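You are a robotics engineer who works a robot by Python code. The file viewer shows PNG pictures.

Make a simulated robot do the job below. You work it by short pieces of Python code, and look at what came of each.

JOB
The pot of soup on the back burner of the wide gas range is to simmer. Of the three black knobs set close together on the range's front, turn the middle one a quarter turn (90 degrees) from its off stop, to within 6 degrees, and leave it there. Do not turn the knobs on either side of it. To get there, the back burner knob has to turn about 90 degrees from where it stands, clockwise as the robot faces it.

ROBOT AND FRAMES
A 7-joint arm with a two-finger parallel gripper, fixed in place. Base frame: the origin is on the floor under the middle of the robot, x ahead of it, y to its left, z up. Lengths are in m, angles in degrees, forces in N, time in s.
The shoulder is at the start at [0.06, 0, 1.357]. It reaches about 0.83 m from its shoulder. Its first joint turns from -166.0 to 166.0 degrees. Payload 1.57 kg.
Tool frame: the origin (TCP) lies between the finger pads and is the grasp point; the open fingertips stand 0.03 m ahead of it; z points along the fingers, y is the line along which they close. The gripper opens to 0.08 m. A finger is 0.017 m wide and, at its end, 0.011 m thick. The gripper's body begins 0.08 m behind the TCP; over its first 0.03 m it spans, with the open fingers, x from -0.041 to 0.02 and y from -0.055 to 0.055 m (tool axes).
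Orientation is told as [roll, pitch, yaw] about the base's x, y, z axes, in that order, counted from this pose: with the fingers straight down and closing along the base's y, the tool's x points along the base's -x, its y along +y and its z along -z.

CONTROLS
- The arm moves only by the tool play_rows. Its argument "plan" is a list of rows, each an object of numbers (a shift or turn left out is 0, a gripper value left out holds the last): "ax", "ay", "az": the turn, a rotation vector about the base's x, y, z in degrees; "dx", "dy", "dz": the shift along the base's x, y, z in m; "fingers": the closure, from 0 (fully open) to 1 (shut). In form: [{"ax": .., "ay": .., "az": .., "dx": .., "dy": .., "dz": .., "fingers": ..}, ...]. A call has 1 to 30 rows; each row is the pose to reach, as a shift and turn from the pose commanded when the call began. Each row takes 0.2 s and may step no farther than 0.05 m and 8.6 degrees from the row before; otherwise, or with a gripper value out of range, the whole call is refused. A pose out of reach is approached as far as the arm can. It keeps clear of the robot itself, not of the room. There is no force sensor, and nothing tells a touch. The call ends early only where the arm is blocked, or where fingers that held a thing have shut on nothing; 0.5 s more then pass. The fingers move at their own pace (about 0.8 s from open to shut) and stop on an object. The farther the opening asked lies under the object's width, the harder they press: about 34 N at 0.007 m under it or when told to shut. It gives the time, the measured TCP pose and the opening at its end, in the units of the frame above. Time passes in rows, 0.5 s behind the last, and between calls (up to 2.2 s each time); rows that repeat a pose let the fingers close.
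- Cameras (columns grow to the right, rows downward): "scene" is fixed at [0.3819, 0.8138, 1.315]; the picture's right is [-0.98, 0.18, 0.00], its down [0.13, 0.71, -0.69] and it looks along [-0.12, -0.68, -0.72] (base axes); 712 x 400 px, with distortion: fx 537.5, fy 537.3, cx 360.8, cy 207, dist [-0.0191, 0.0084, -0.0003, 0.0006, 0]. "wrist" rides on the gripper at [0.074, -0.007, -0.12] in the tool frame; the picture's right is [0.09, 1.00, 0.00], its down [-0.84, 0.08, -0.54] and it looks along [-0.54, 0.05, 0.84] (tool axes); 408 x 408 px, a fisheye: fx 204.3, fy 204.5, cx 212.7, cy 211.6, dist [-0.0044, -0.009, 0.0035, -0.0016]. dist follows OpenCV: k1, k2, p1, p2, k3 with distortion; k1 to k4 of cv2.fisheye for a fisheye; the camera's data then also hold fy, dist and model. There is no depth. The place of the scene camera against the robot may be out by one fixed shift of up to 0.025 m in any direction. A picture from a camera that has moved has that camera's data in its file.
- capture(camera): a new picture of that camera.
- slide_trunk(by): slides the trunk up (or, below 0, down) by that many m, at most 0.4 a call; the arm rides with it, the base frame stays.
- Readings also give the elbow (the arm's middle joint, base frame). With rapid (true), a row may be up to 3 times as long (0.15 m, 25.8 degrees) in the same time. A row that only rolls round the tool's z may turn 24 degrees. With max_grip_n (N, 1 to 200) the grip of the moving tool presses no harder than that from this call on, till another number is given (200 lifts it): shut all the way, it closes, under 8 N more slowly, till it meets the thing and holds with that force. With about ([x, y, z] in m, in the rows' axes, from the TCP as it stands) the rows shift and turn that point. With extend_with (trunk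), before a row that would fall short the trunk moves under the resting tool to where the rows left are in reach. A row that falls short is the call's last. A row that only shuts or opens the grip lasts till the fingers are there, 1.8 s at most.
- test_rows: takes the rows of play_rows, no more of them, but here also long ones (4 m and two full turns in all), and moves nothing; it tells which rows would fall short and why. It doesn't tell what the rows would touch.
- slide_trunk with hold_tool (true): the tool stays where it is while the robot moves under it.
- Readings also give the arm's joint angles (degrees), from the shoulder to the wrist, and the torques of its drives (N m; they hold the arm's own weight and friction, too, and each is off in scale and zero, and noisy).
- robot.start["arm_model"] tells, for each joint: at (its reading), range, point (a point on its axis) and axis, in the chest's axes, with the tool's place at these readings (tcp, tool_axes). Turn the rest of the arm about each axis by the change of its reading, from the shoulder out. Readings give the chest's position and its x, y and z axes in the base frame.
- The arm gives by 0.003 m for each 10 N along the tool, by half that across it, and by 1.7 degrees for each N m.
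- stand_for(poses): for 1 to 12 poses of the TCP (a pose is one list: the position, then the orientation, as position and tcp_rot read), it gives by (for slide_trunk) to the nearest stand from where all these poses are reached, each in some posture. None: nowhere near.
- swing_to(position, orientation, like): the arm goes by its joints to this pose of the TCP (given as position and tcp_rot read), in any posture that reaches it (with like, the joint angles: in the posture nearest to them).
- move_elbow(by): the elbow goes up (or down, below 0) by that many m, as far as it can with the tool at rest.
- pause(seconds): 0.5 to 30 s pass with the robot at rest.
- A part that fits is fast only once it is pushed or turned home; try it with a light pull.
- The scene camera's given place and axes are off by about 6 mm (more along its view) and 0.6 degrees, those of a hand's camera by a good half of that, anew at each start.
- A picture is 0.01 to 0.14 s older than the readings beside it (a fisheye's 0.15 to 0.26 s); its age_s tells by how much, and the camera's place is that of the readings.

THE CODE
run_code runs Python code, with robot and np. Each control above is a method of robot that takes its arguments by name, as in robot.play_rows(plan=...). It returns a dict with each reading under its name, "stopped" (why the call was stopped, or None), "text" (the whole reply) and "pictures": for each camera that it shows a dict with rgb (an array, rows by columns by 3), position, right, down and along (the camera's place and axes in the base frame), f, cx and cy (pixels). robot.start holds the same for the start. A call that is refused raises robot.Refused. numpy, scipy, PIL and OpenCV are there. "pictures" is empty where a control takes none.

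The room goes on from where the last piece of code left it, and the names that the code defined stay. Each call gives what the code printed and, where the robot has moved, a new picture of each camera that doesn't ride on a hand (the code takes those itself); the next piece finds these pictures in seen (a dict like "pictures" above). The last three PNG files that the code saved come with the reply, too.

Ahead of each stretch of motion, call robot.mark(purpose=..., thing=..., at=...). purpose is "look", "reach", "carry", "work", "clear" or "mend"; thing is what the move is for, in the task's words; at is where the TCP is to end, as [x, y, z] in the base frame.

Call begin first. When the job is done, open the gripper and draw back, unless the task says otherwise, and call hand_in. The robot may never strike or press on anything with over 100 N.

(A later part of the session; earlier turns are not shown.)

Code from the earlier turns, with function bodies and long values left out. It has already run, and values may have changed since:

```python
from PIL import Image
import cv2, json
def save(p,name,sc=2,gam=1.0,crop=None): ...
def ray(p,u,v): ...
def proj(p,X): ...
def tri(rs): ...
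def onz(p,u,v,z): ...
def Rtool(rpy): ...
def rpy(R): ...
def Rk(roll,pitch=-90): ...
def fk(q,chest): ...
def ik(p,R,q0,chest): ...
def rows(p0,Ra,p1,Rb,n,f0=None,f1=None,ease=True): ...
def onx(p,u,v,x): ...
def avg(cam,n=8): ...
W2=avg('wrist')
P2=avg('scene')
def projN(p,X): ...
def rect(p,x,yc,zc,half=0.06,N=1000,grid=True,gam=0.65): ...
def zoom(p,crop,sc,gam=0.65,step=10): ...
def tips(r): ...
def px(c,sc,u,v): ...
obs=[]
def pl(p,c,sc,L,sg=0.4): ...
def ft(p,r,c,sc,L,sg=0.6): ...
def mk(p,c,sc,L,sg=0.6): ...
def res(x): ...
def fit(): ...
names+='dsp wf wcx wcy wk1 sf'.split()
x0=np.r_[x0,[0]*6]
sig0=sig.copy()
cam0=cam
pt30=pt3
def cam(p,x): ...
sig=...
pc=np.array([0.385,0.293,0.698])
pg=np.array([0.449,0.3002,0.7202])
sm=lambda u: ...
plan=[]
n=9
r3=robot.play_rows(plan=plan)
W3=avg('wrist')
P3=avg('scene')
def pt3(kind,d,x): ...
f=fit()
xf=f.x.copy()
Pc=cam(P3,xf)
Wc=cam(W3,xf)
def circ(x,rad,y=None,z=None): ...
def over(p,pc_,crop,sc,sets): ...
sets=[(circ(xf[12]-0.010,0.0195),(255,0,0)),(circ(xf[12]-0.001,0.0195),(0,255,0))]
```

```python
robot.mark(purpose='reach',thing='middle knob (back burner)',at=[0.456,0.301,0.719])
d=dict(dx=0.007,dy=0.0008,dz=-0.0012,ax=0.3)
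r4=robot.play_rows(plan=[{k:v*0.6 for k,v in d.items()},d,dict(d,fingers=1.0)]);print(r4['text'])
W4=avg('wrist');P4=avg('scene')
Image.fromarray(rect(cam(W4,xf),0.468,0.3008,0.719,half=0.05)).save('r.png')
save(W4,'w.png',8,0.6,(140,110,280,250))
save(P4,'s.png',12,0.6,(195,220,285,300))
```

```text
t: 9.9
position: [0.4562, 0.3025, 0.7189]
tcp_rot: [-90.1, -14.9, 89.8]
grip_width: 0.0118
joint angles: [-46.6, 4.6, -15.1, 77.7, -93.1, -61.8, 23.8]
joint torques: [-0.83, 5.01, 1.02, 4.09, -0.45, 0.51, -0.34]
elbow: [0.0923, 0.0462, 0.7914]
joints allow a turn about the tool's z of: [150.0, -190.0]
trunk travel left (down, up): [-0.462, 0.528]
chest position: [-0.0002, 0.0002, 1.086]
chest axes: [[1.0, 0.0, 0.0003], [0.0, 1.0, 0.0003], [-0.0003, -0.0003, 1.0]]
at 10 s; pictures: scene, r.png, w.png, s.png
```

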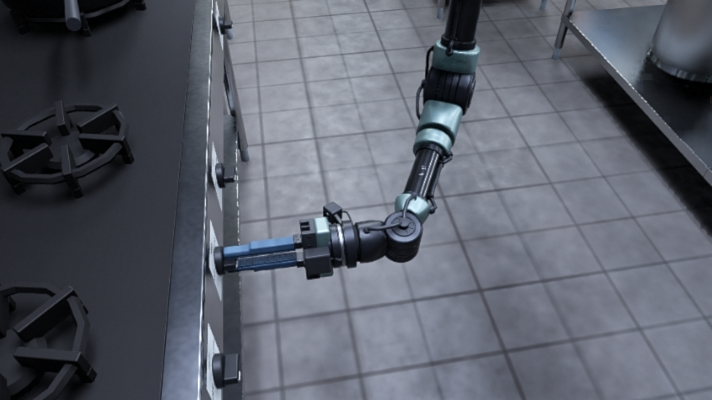

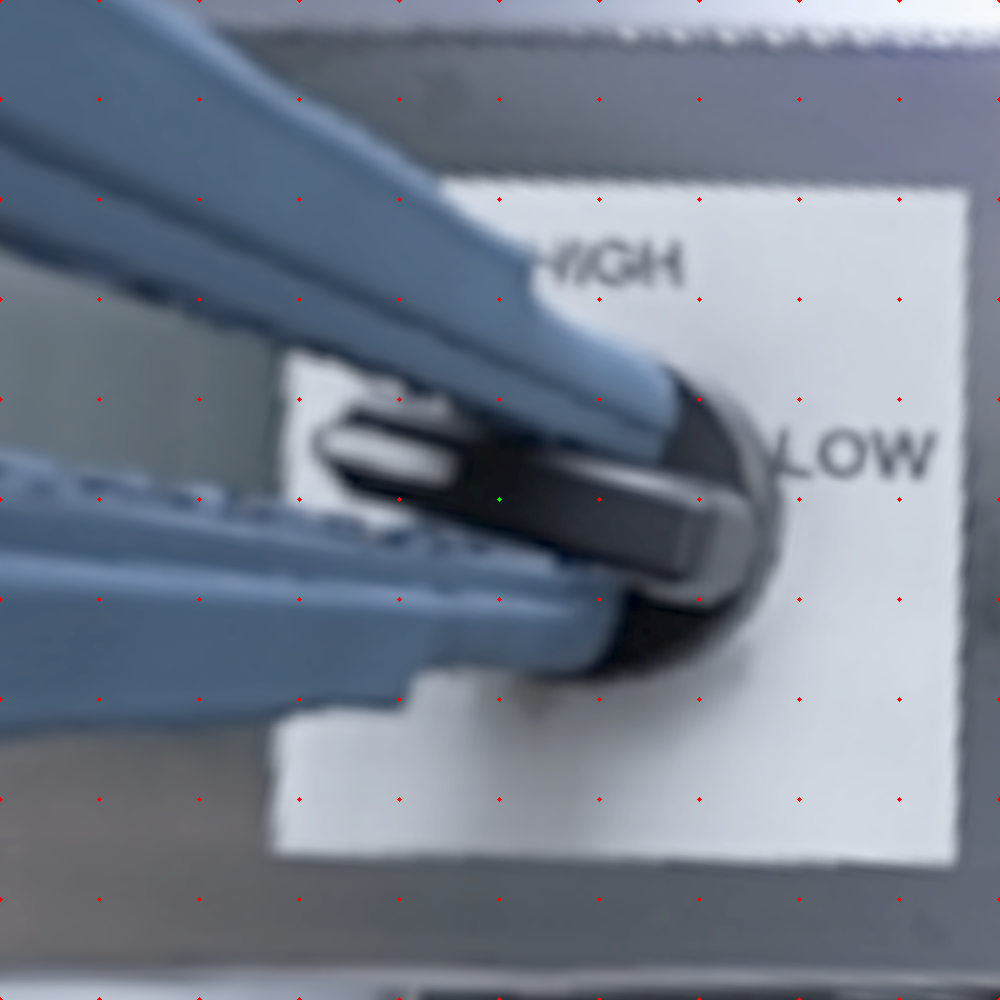

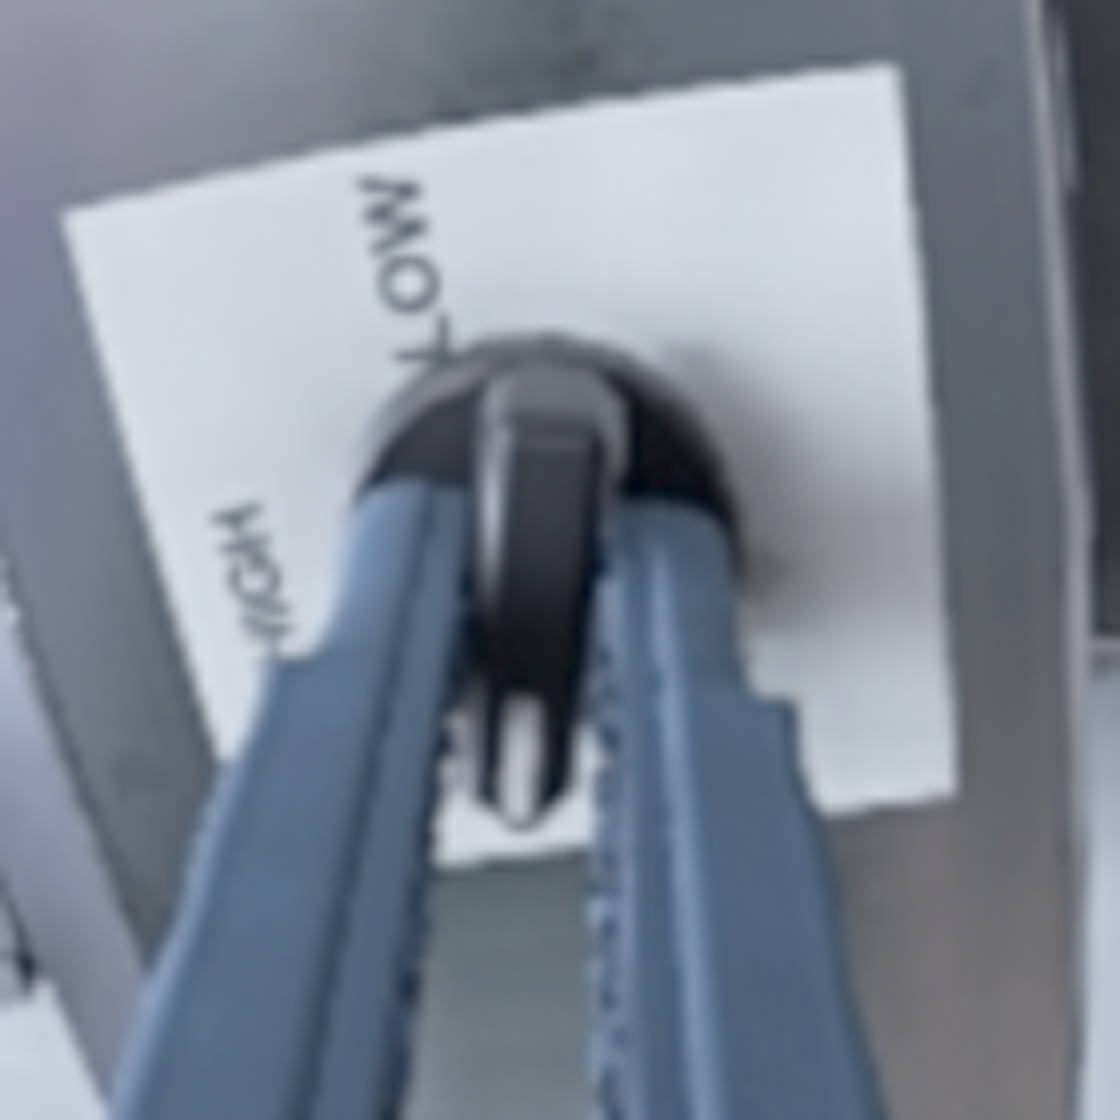

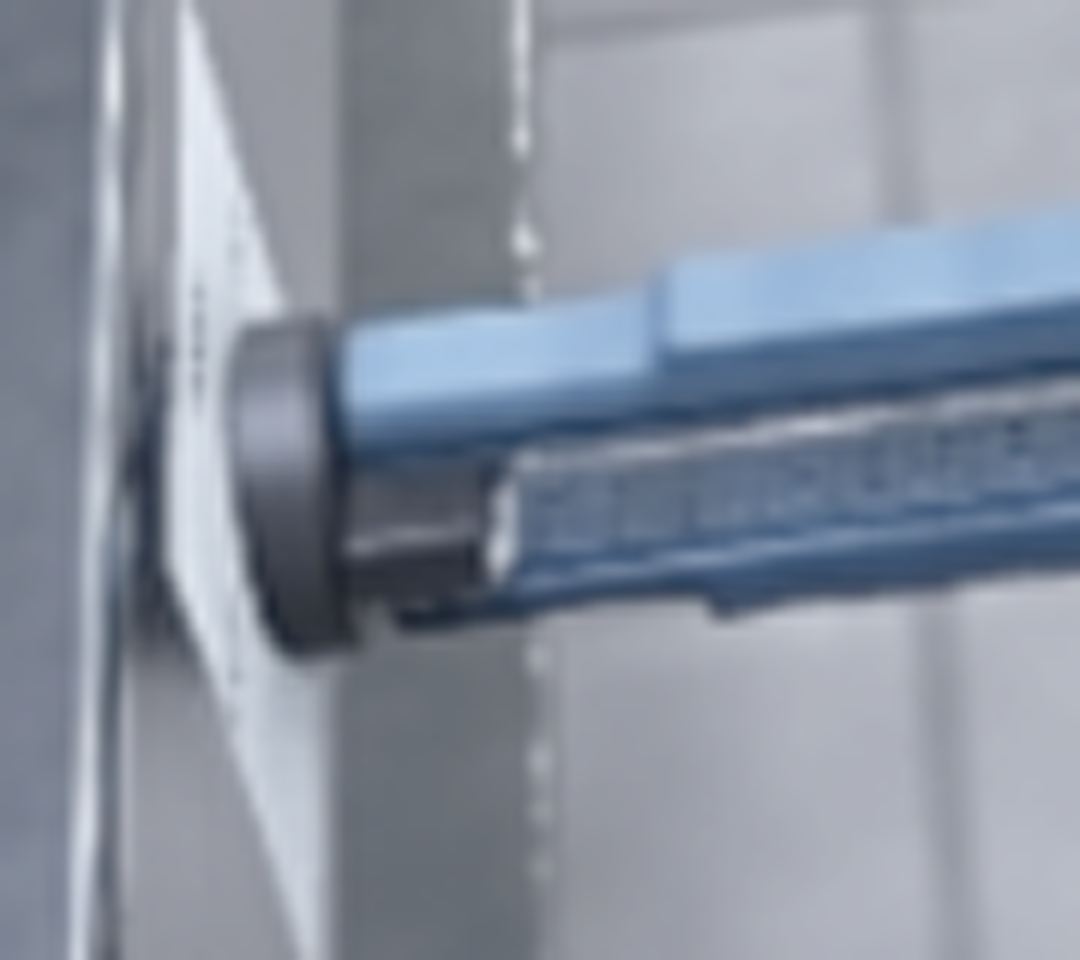

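```python
def roll(r):
    R=Rtool(r['tcp_rot']);v=-R[:,0];return np.degrees(np.arctan2(v[2],v[1]))
print('start roll',roll(r4))
robot.mark(purpose='work',thing='middle knob (back burner)',at=[0.456,0.301,0.719])
r5=robot.play_rows(plan=[dict(ax=a) for a in (2,5.5,10)]);print(r5['text'],roll(r5))
free=r5['stopped'] is None and abs(r5['joint torques'][6])<0.35 and abs(r5['grip_width']-r4['grip_width'])<0.0008 and roll(r5)>23.3
print('free',free)
if free:
    n=12
    r5=robot.play_rows(plan=[dict(ax=80.8*(0.4*i/n+0.6*sm(i/n))) for i in range(1,n+1)]);print(r5['text'],roll(r5))
W5=avg('wrist');P5=avg('scene')
Image.fromarray(rect(cam(W5,xf),0.468,0.3008,0.719,half=0.05)).save('r.png')
save(W5,'w.png',8,0.6,(140,110,280,250))
save(P5,'s.png',12,0.6,(195,220,285,300))
```

```text
start roll 14.90008673872459
t: 10.9
position: [0.4562, 0.3024, 0.7191]
tcp_rot: [-90.0, -24.3, 89.9]
grip_width: 0.012
joint angles: [-46.4, 4.6, -15.3, 77.8, -93.0, -61.8, 33.1]
joint torques: [-0.69, 4.26, 0.68, 3.99, -0.25, 0.19, 0.03]
elbow: [0.0923, 0.0462, 0.7914]
joints allow a turn about the tool's z of: [130.0, -200.0]
trunk travel left (down, up): [-0.462, 0.528]
chest position: [-0.0002, 0.0003, 1.086]
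chest axes: [[1.0, 0.0, 0.0003], [0.0, 1.0, 0.0002], [-0.0003, -0.0002, 1.0]] 24.300032729802908
free True
t: 13.6
position: [0.4567, 0.3008, 0.7205]
tcp_rot: [89.9, -74.9, -90.0]
grip_width: 0.012
joint angles: [-45.2, 4.5, -16.5, 78.1, -92.8, -61.9, 113.6]
joint torques: [-1.57, 3.98, -0.97, 3.57, 0.08, 0.99, -0.03]
elbow: [0.0917, 0.0432, 0.7937]
joints allow a turn about the tool's z of: [50.0, -280.0]
trunk travel left (down, up): [-0.462, 0.528]
chest position: [-0.0003, 0.0, 1.086]
chest axes: [[1.0, 0.0, 0.0005], [0.0, 1.0, 0.0006], [-0.0005, -0.0006, 1.0]] 105.10000000000001
at 14 s; pictures: scene, r.png, w.png, s.png
```

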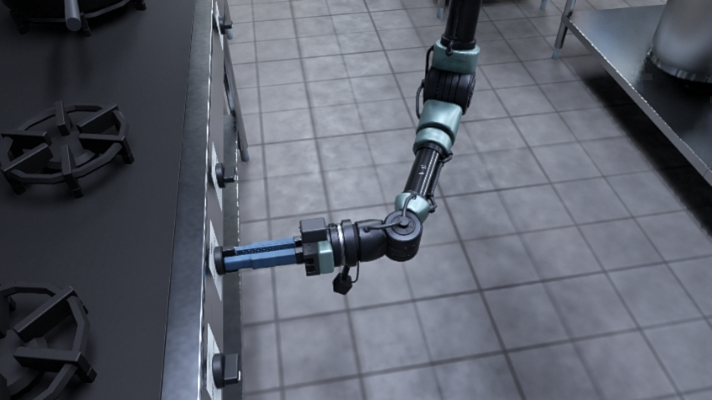

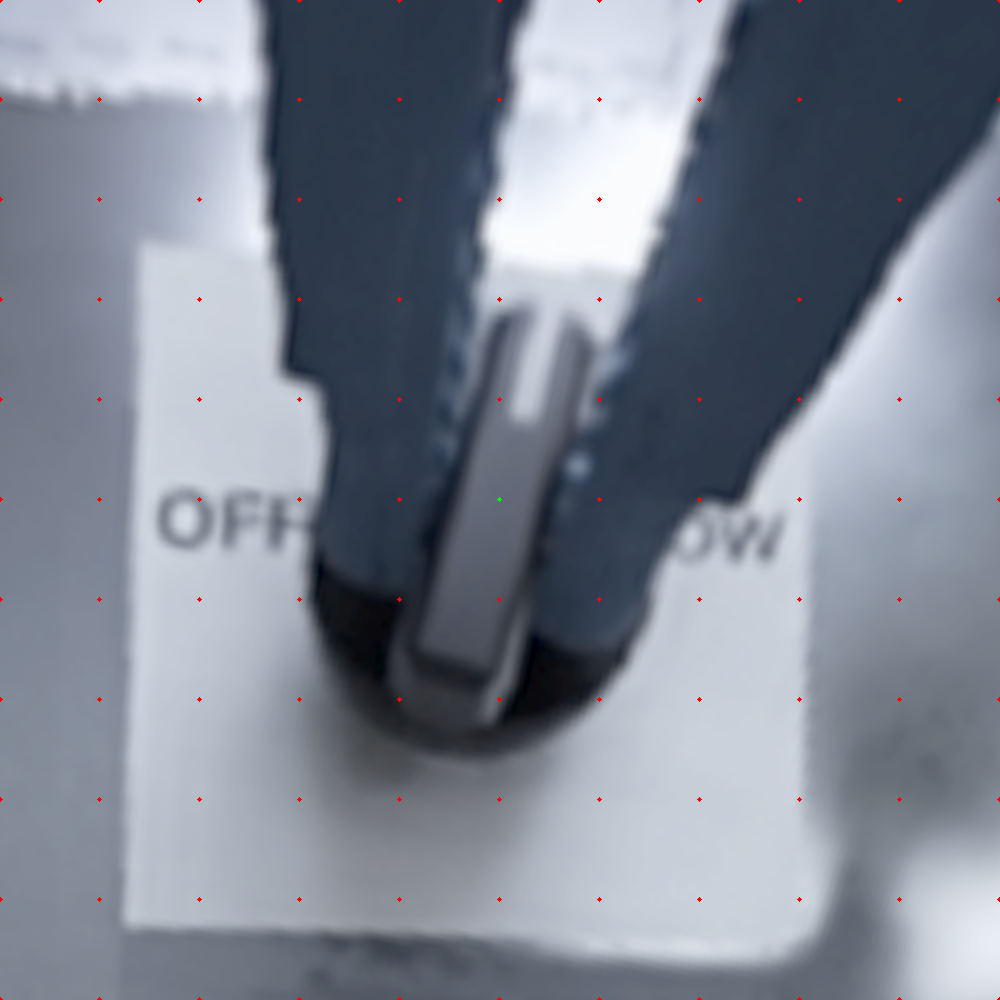

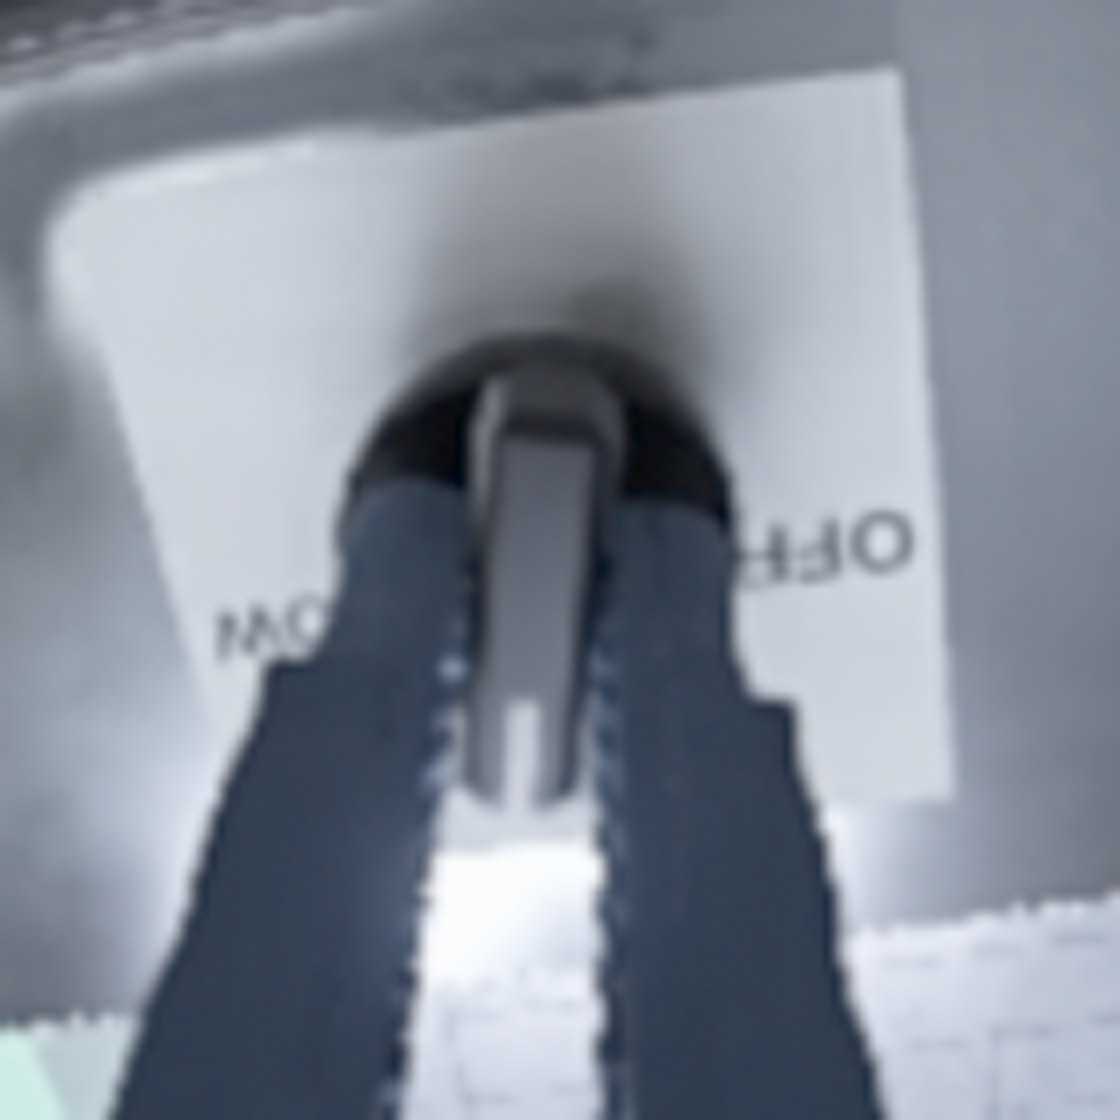

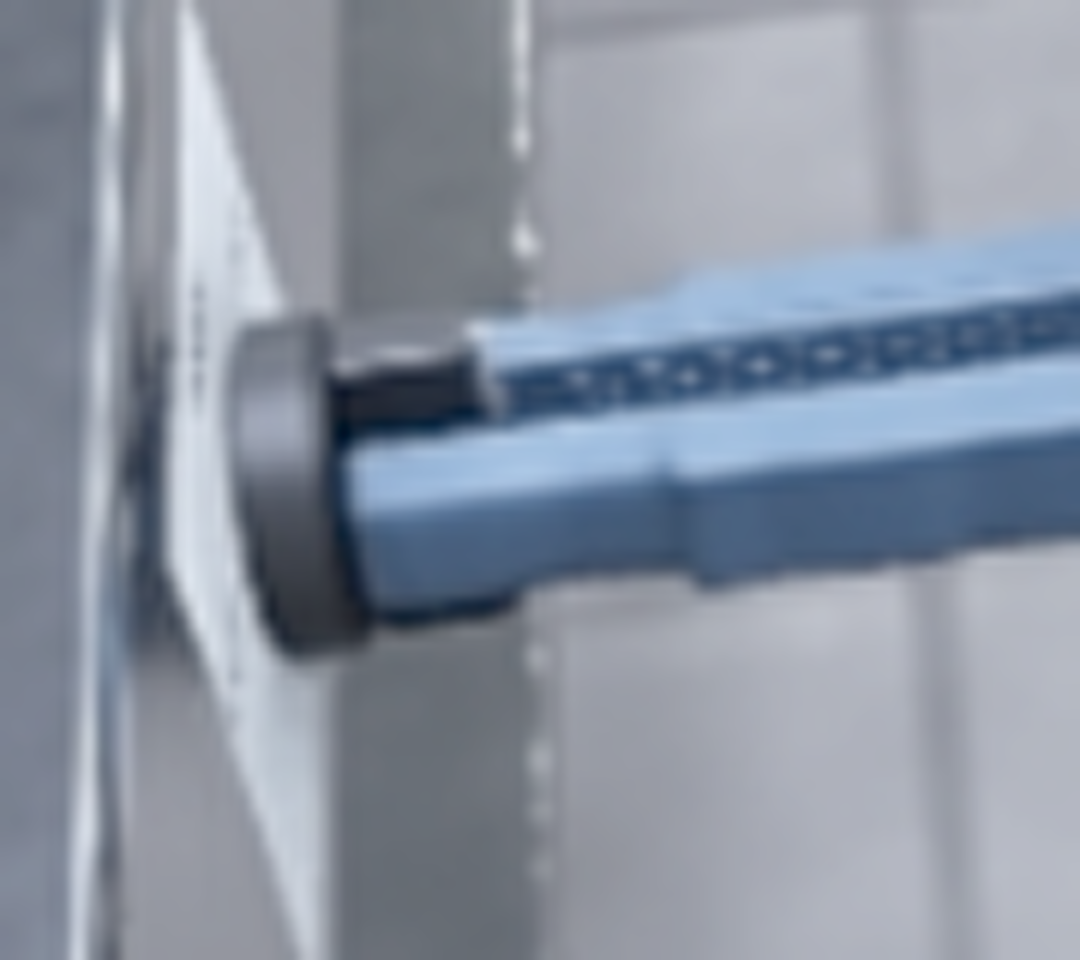

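```python
robot.mark(purpose='clear',thing='middle knob (back burner)',at=[0.336,0.301,0.719])
n=8
plan=[dict(fingers=0.6)]+[dict(dx=-0.12*sm(i/n),fingers=max(0,0.6-0.15*i)) for i in range(1,n+1)]
r6=robot.play_rows(plan=plan);print(r6['text'])
W6=avg('wrist');P6=avg('scene')
Image.fromarray(np.hstack([rect(cam(W,xf),0.468,0.3008,0.719,half=0.055,N=800,grid=False) for W in (W2,W6)])).save('r.png')
Image.fromarray(np.vstack([np.hstack([rect(cam(W,xf),0.48,y,0.719,half=0.06,N=500,grid=False) for y in (0.469,0.3008,0.124)]) for W in (W2,W6)])).save('w.png')
Image.fromarray(np.hstack([zoom(P,(190,140,260,400),5) for P in (P2,P6)])).save('s.png')
```

```text
t: 16.0
position: [0.3364, 0.3007, 0.7199]
tcp_rot: [89.4, -75.0, -89.3]
grip_width: 0.0799
joint angles: [-52.9, -4.2, -25.5, 87.0, -93.1, -78.4, 112.0]
joint torques: [-0.13, 3.95, 1.14, 4.64, -0.81, 0.03, -0.01]
elbow: [0.0515, 0.0104, 0.7843]
joints allow a turn about the tool's z of: [60.0, -280.0]
trunk travel left (down, up): [-0.462, 0.528]
chest position: [0.0001, 0.0005, 1.086]
chest axes: [[1.0, 0.0, 0.0], [0.0, 1.0, 0.0], [0.0, 0.0, 1.0]]
at 16 s; pictures: scene, r.png, w.png, s.png
```

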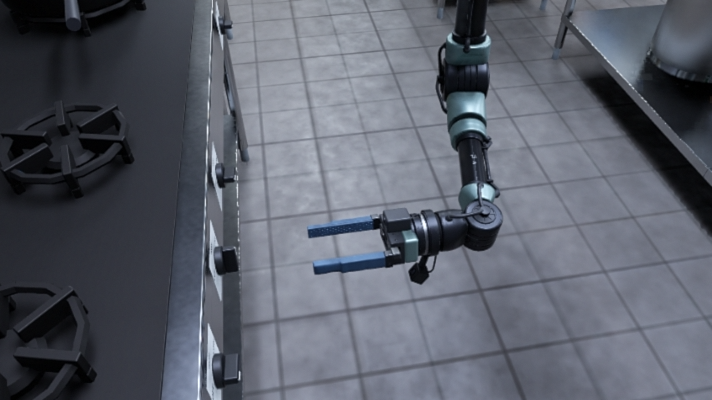

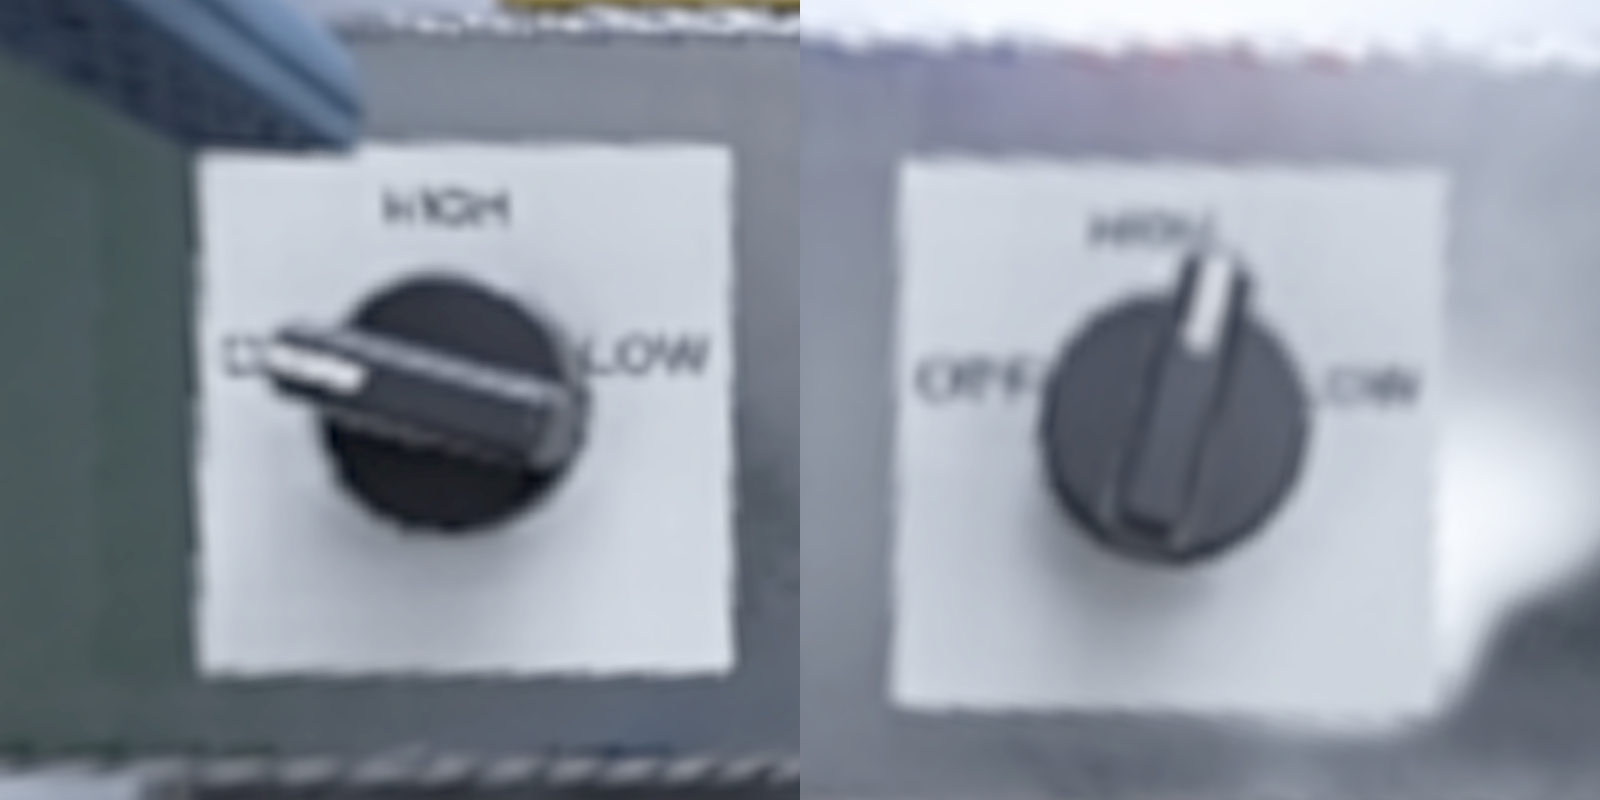

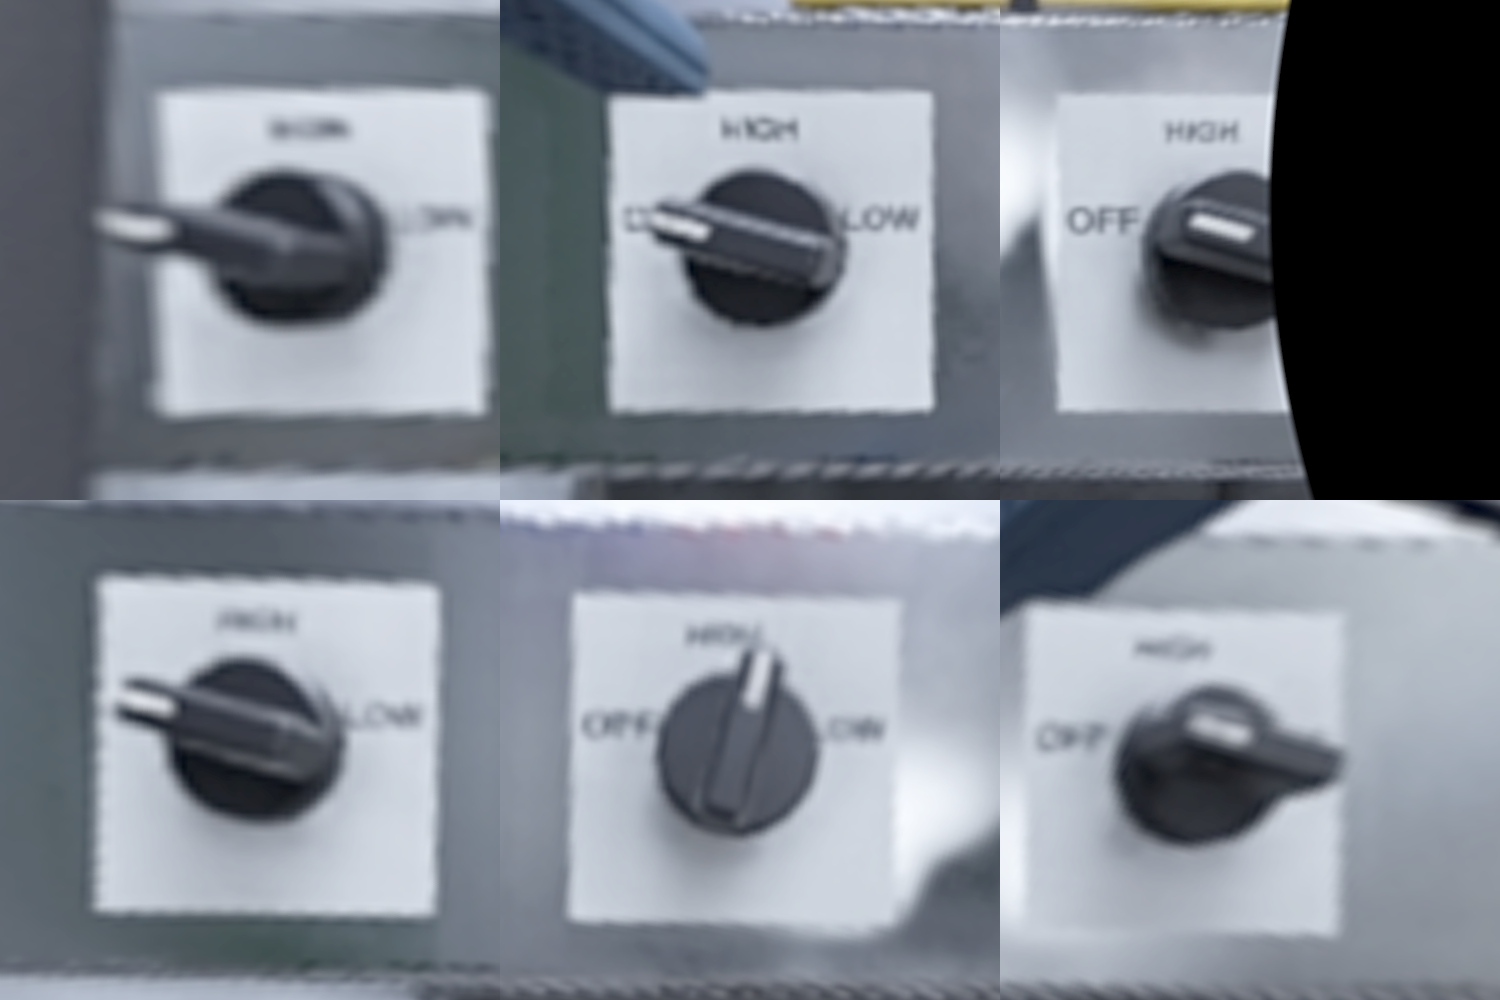

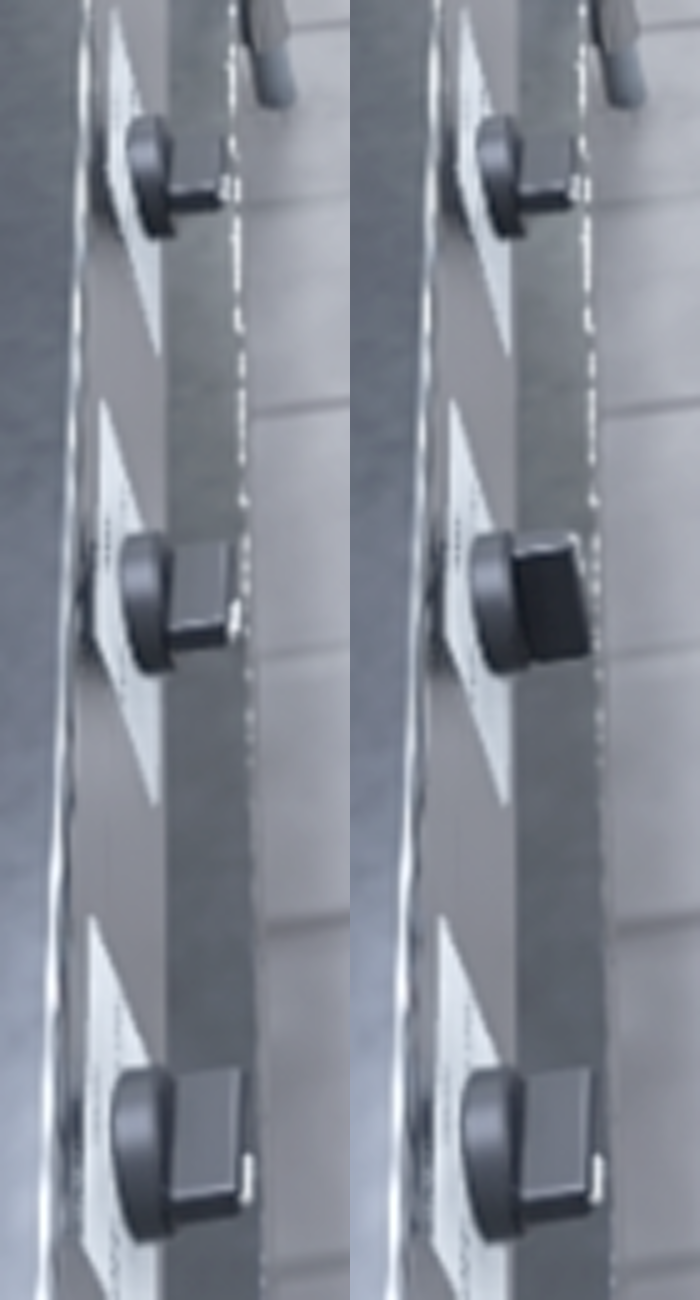

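Request:
hand_in()

```text
Handed in.
```

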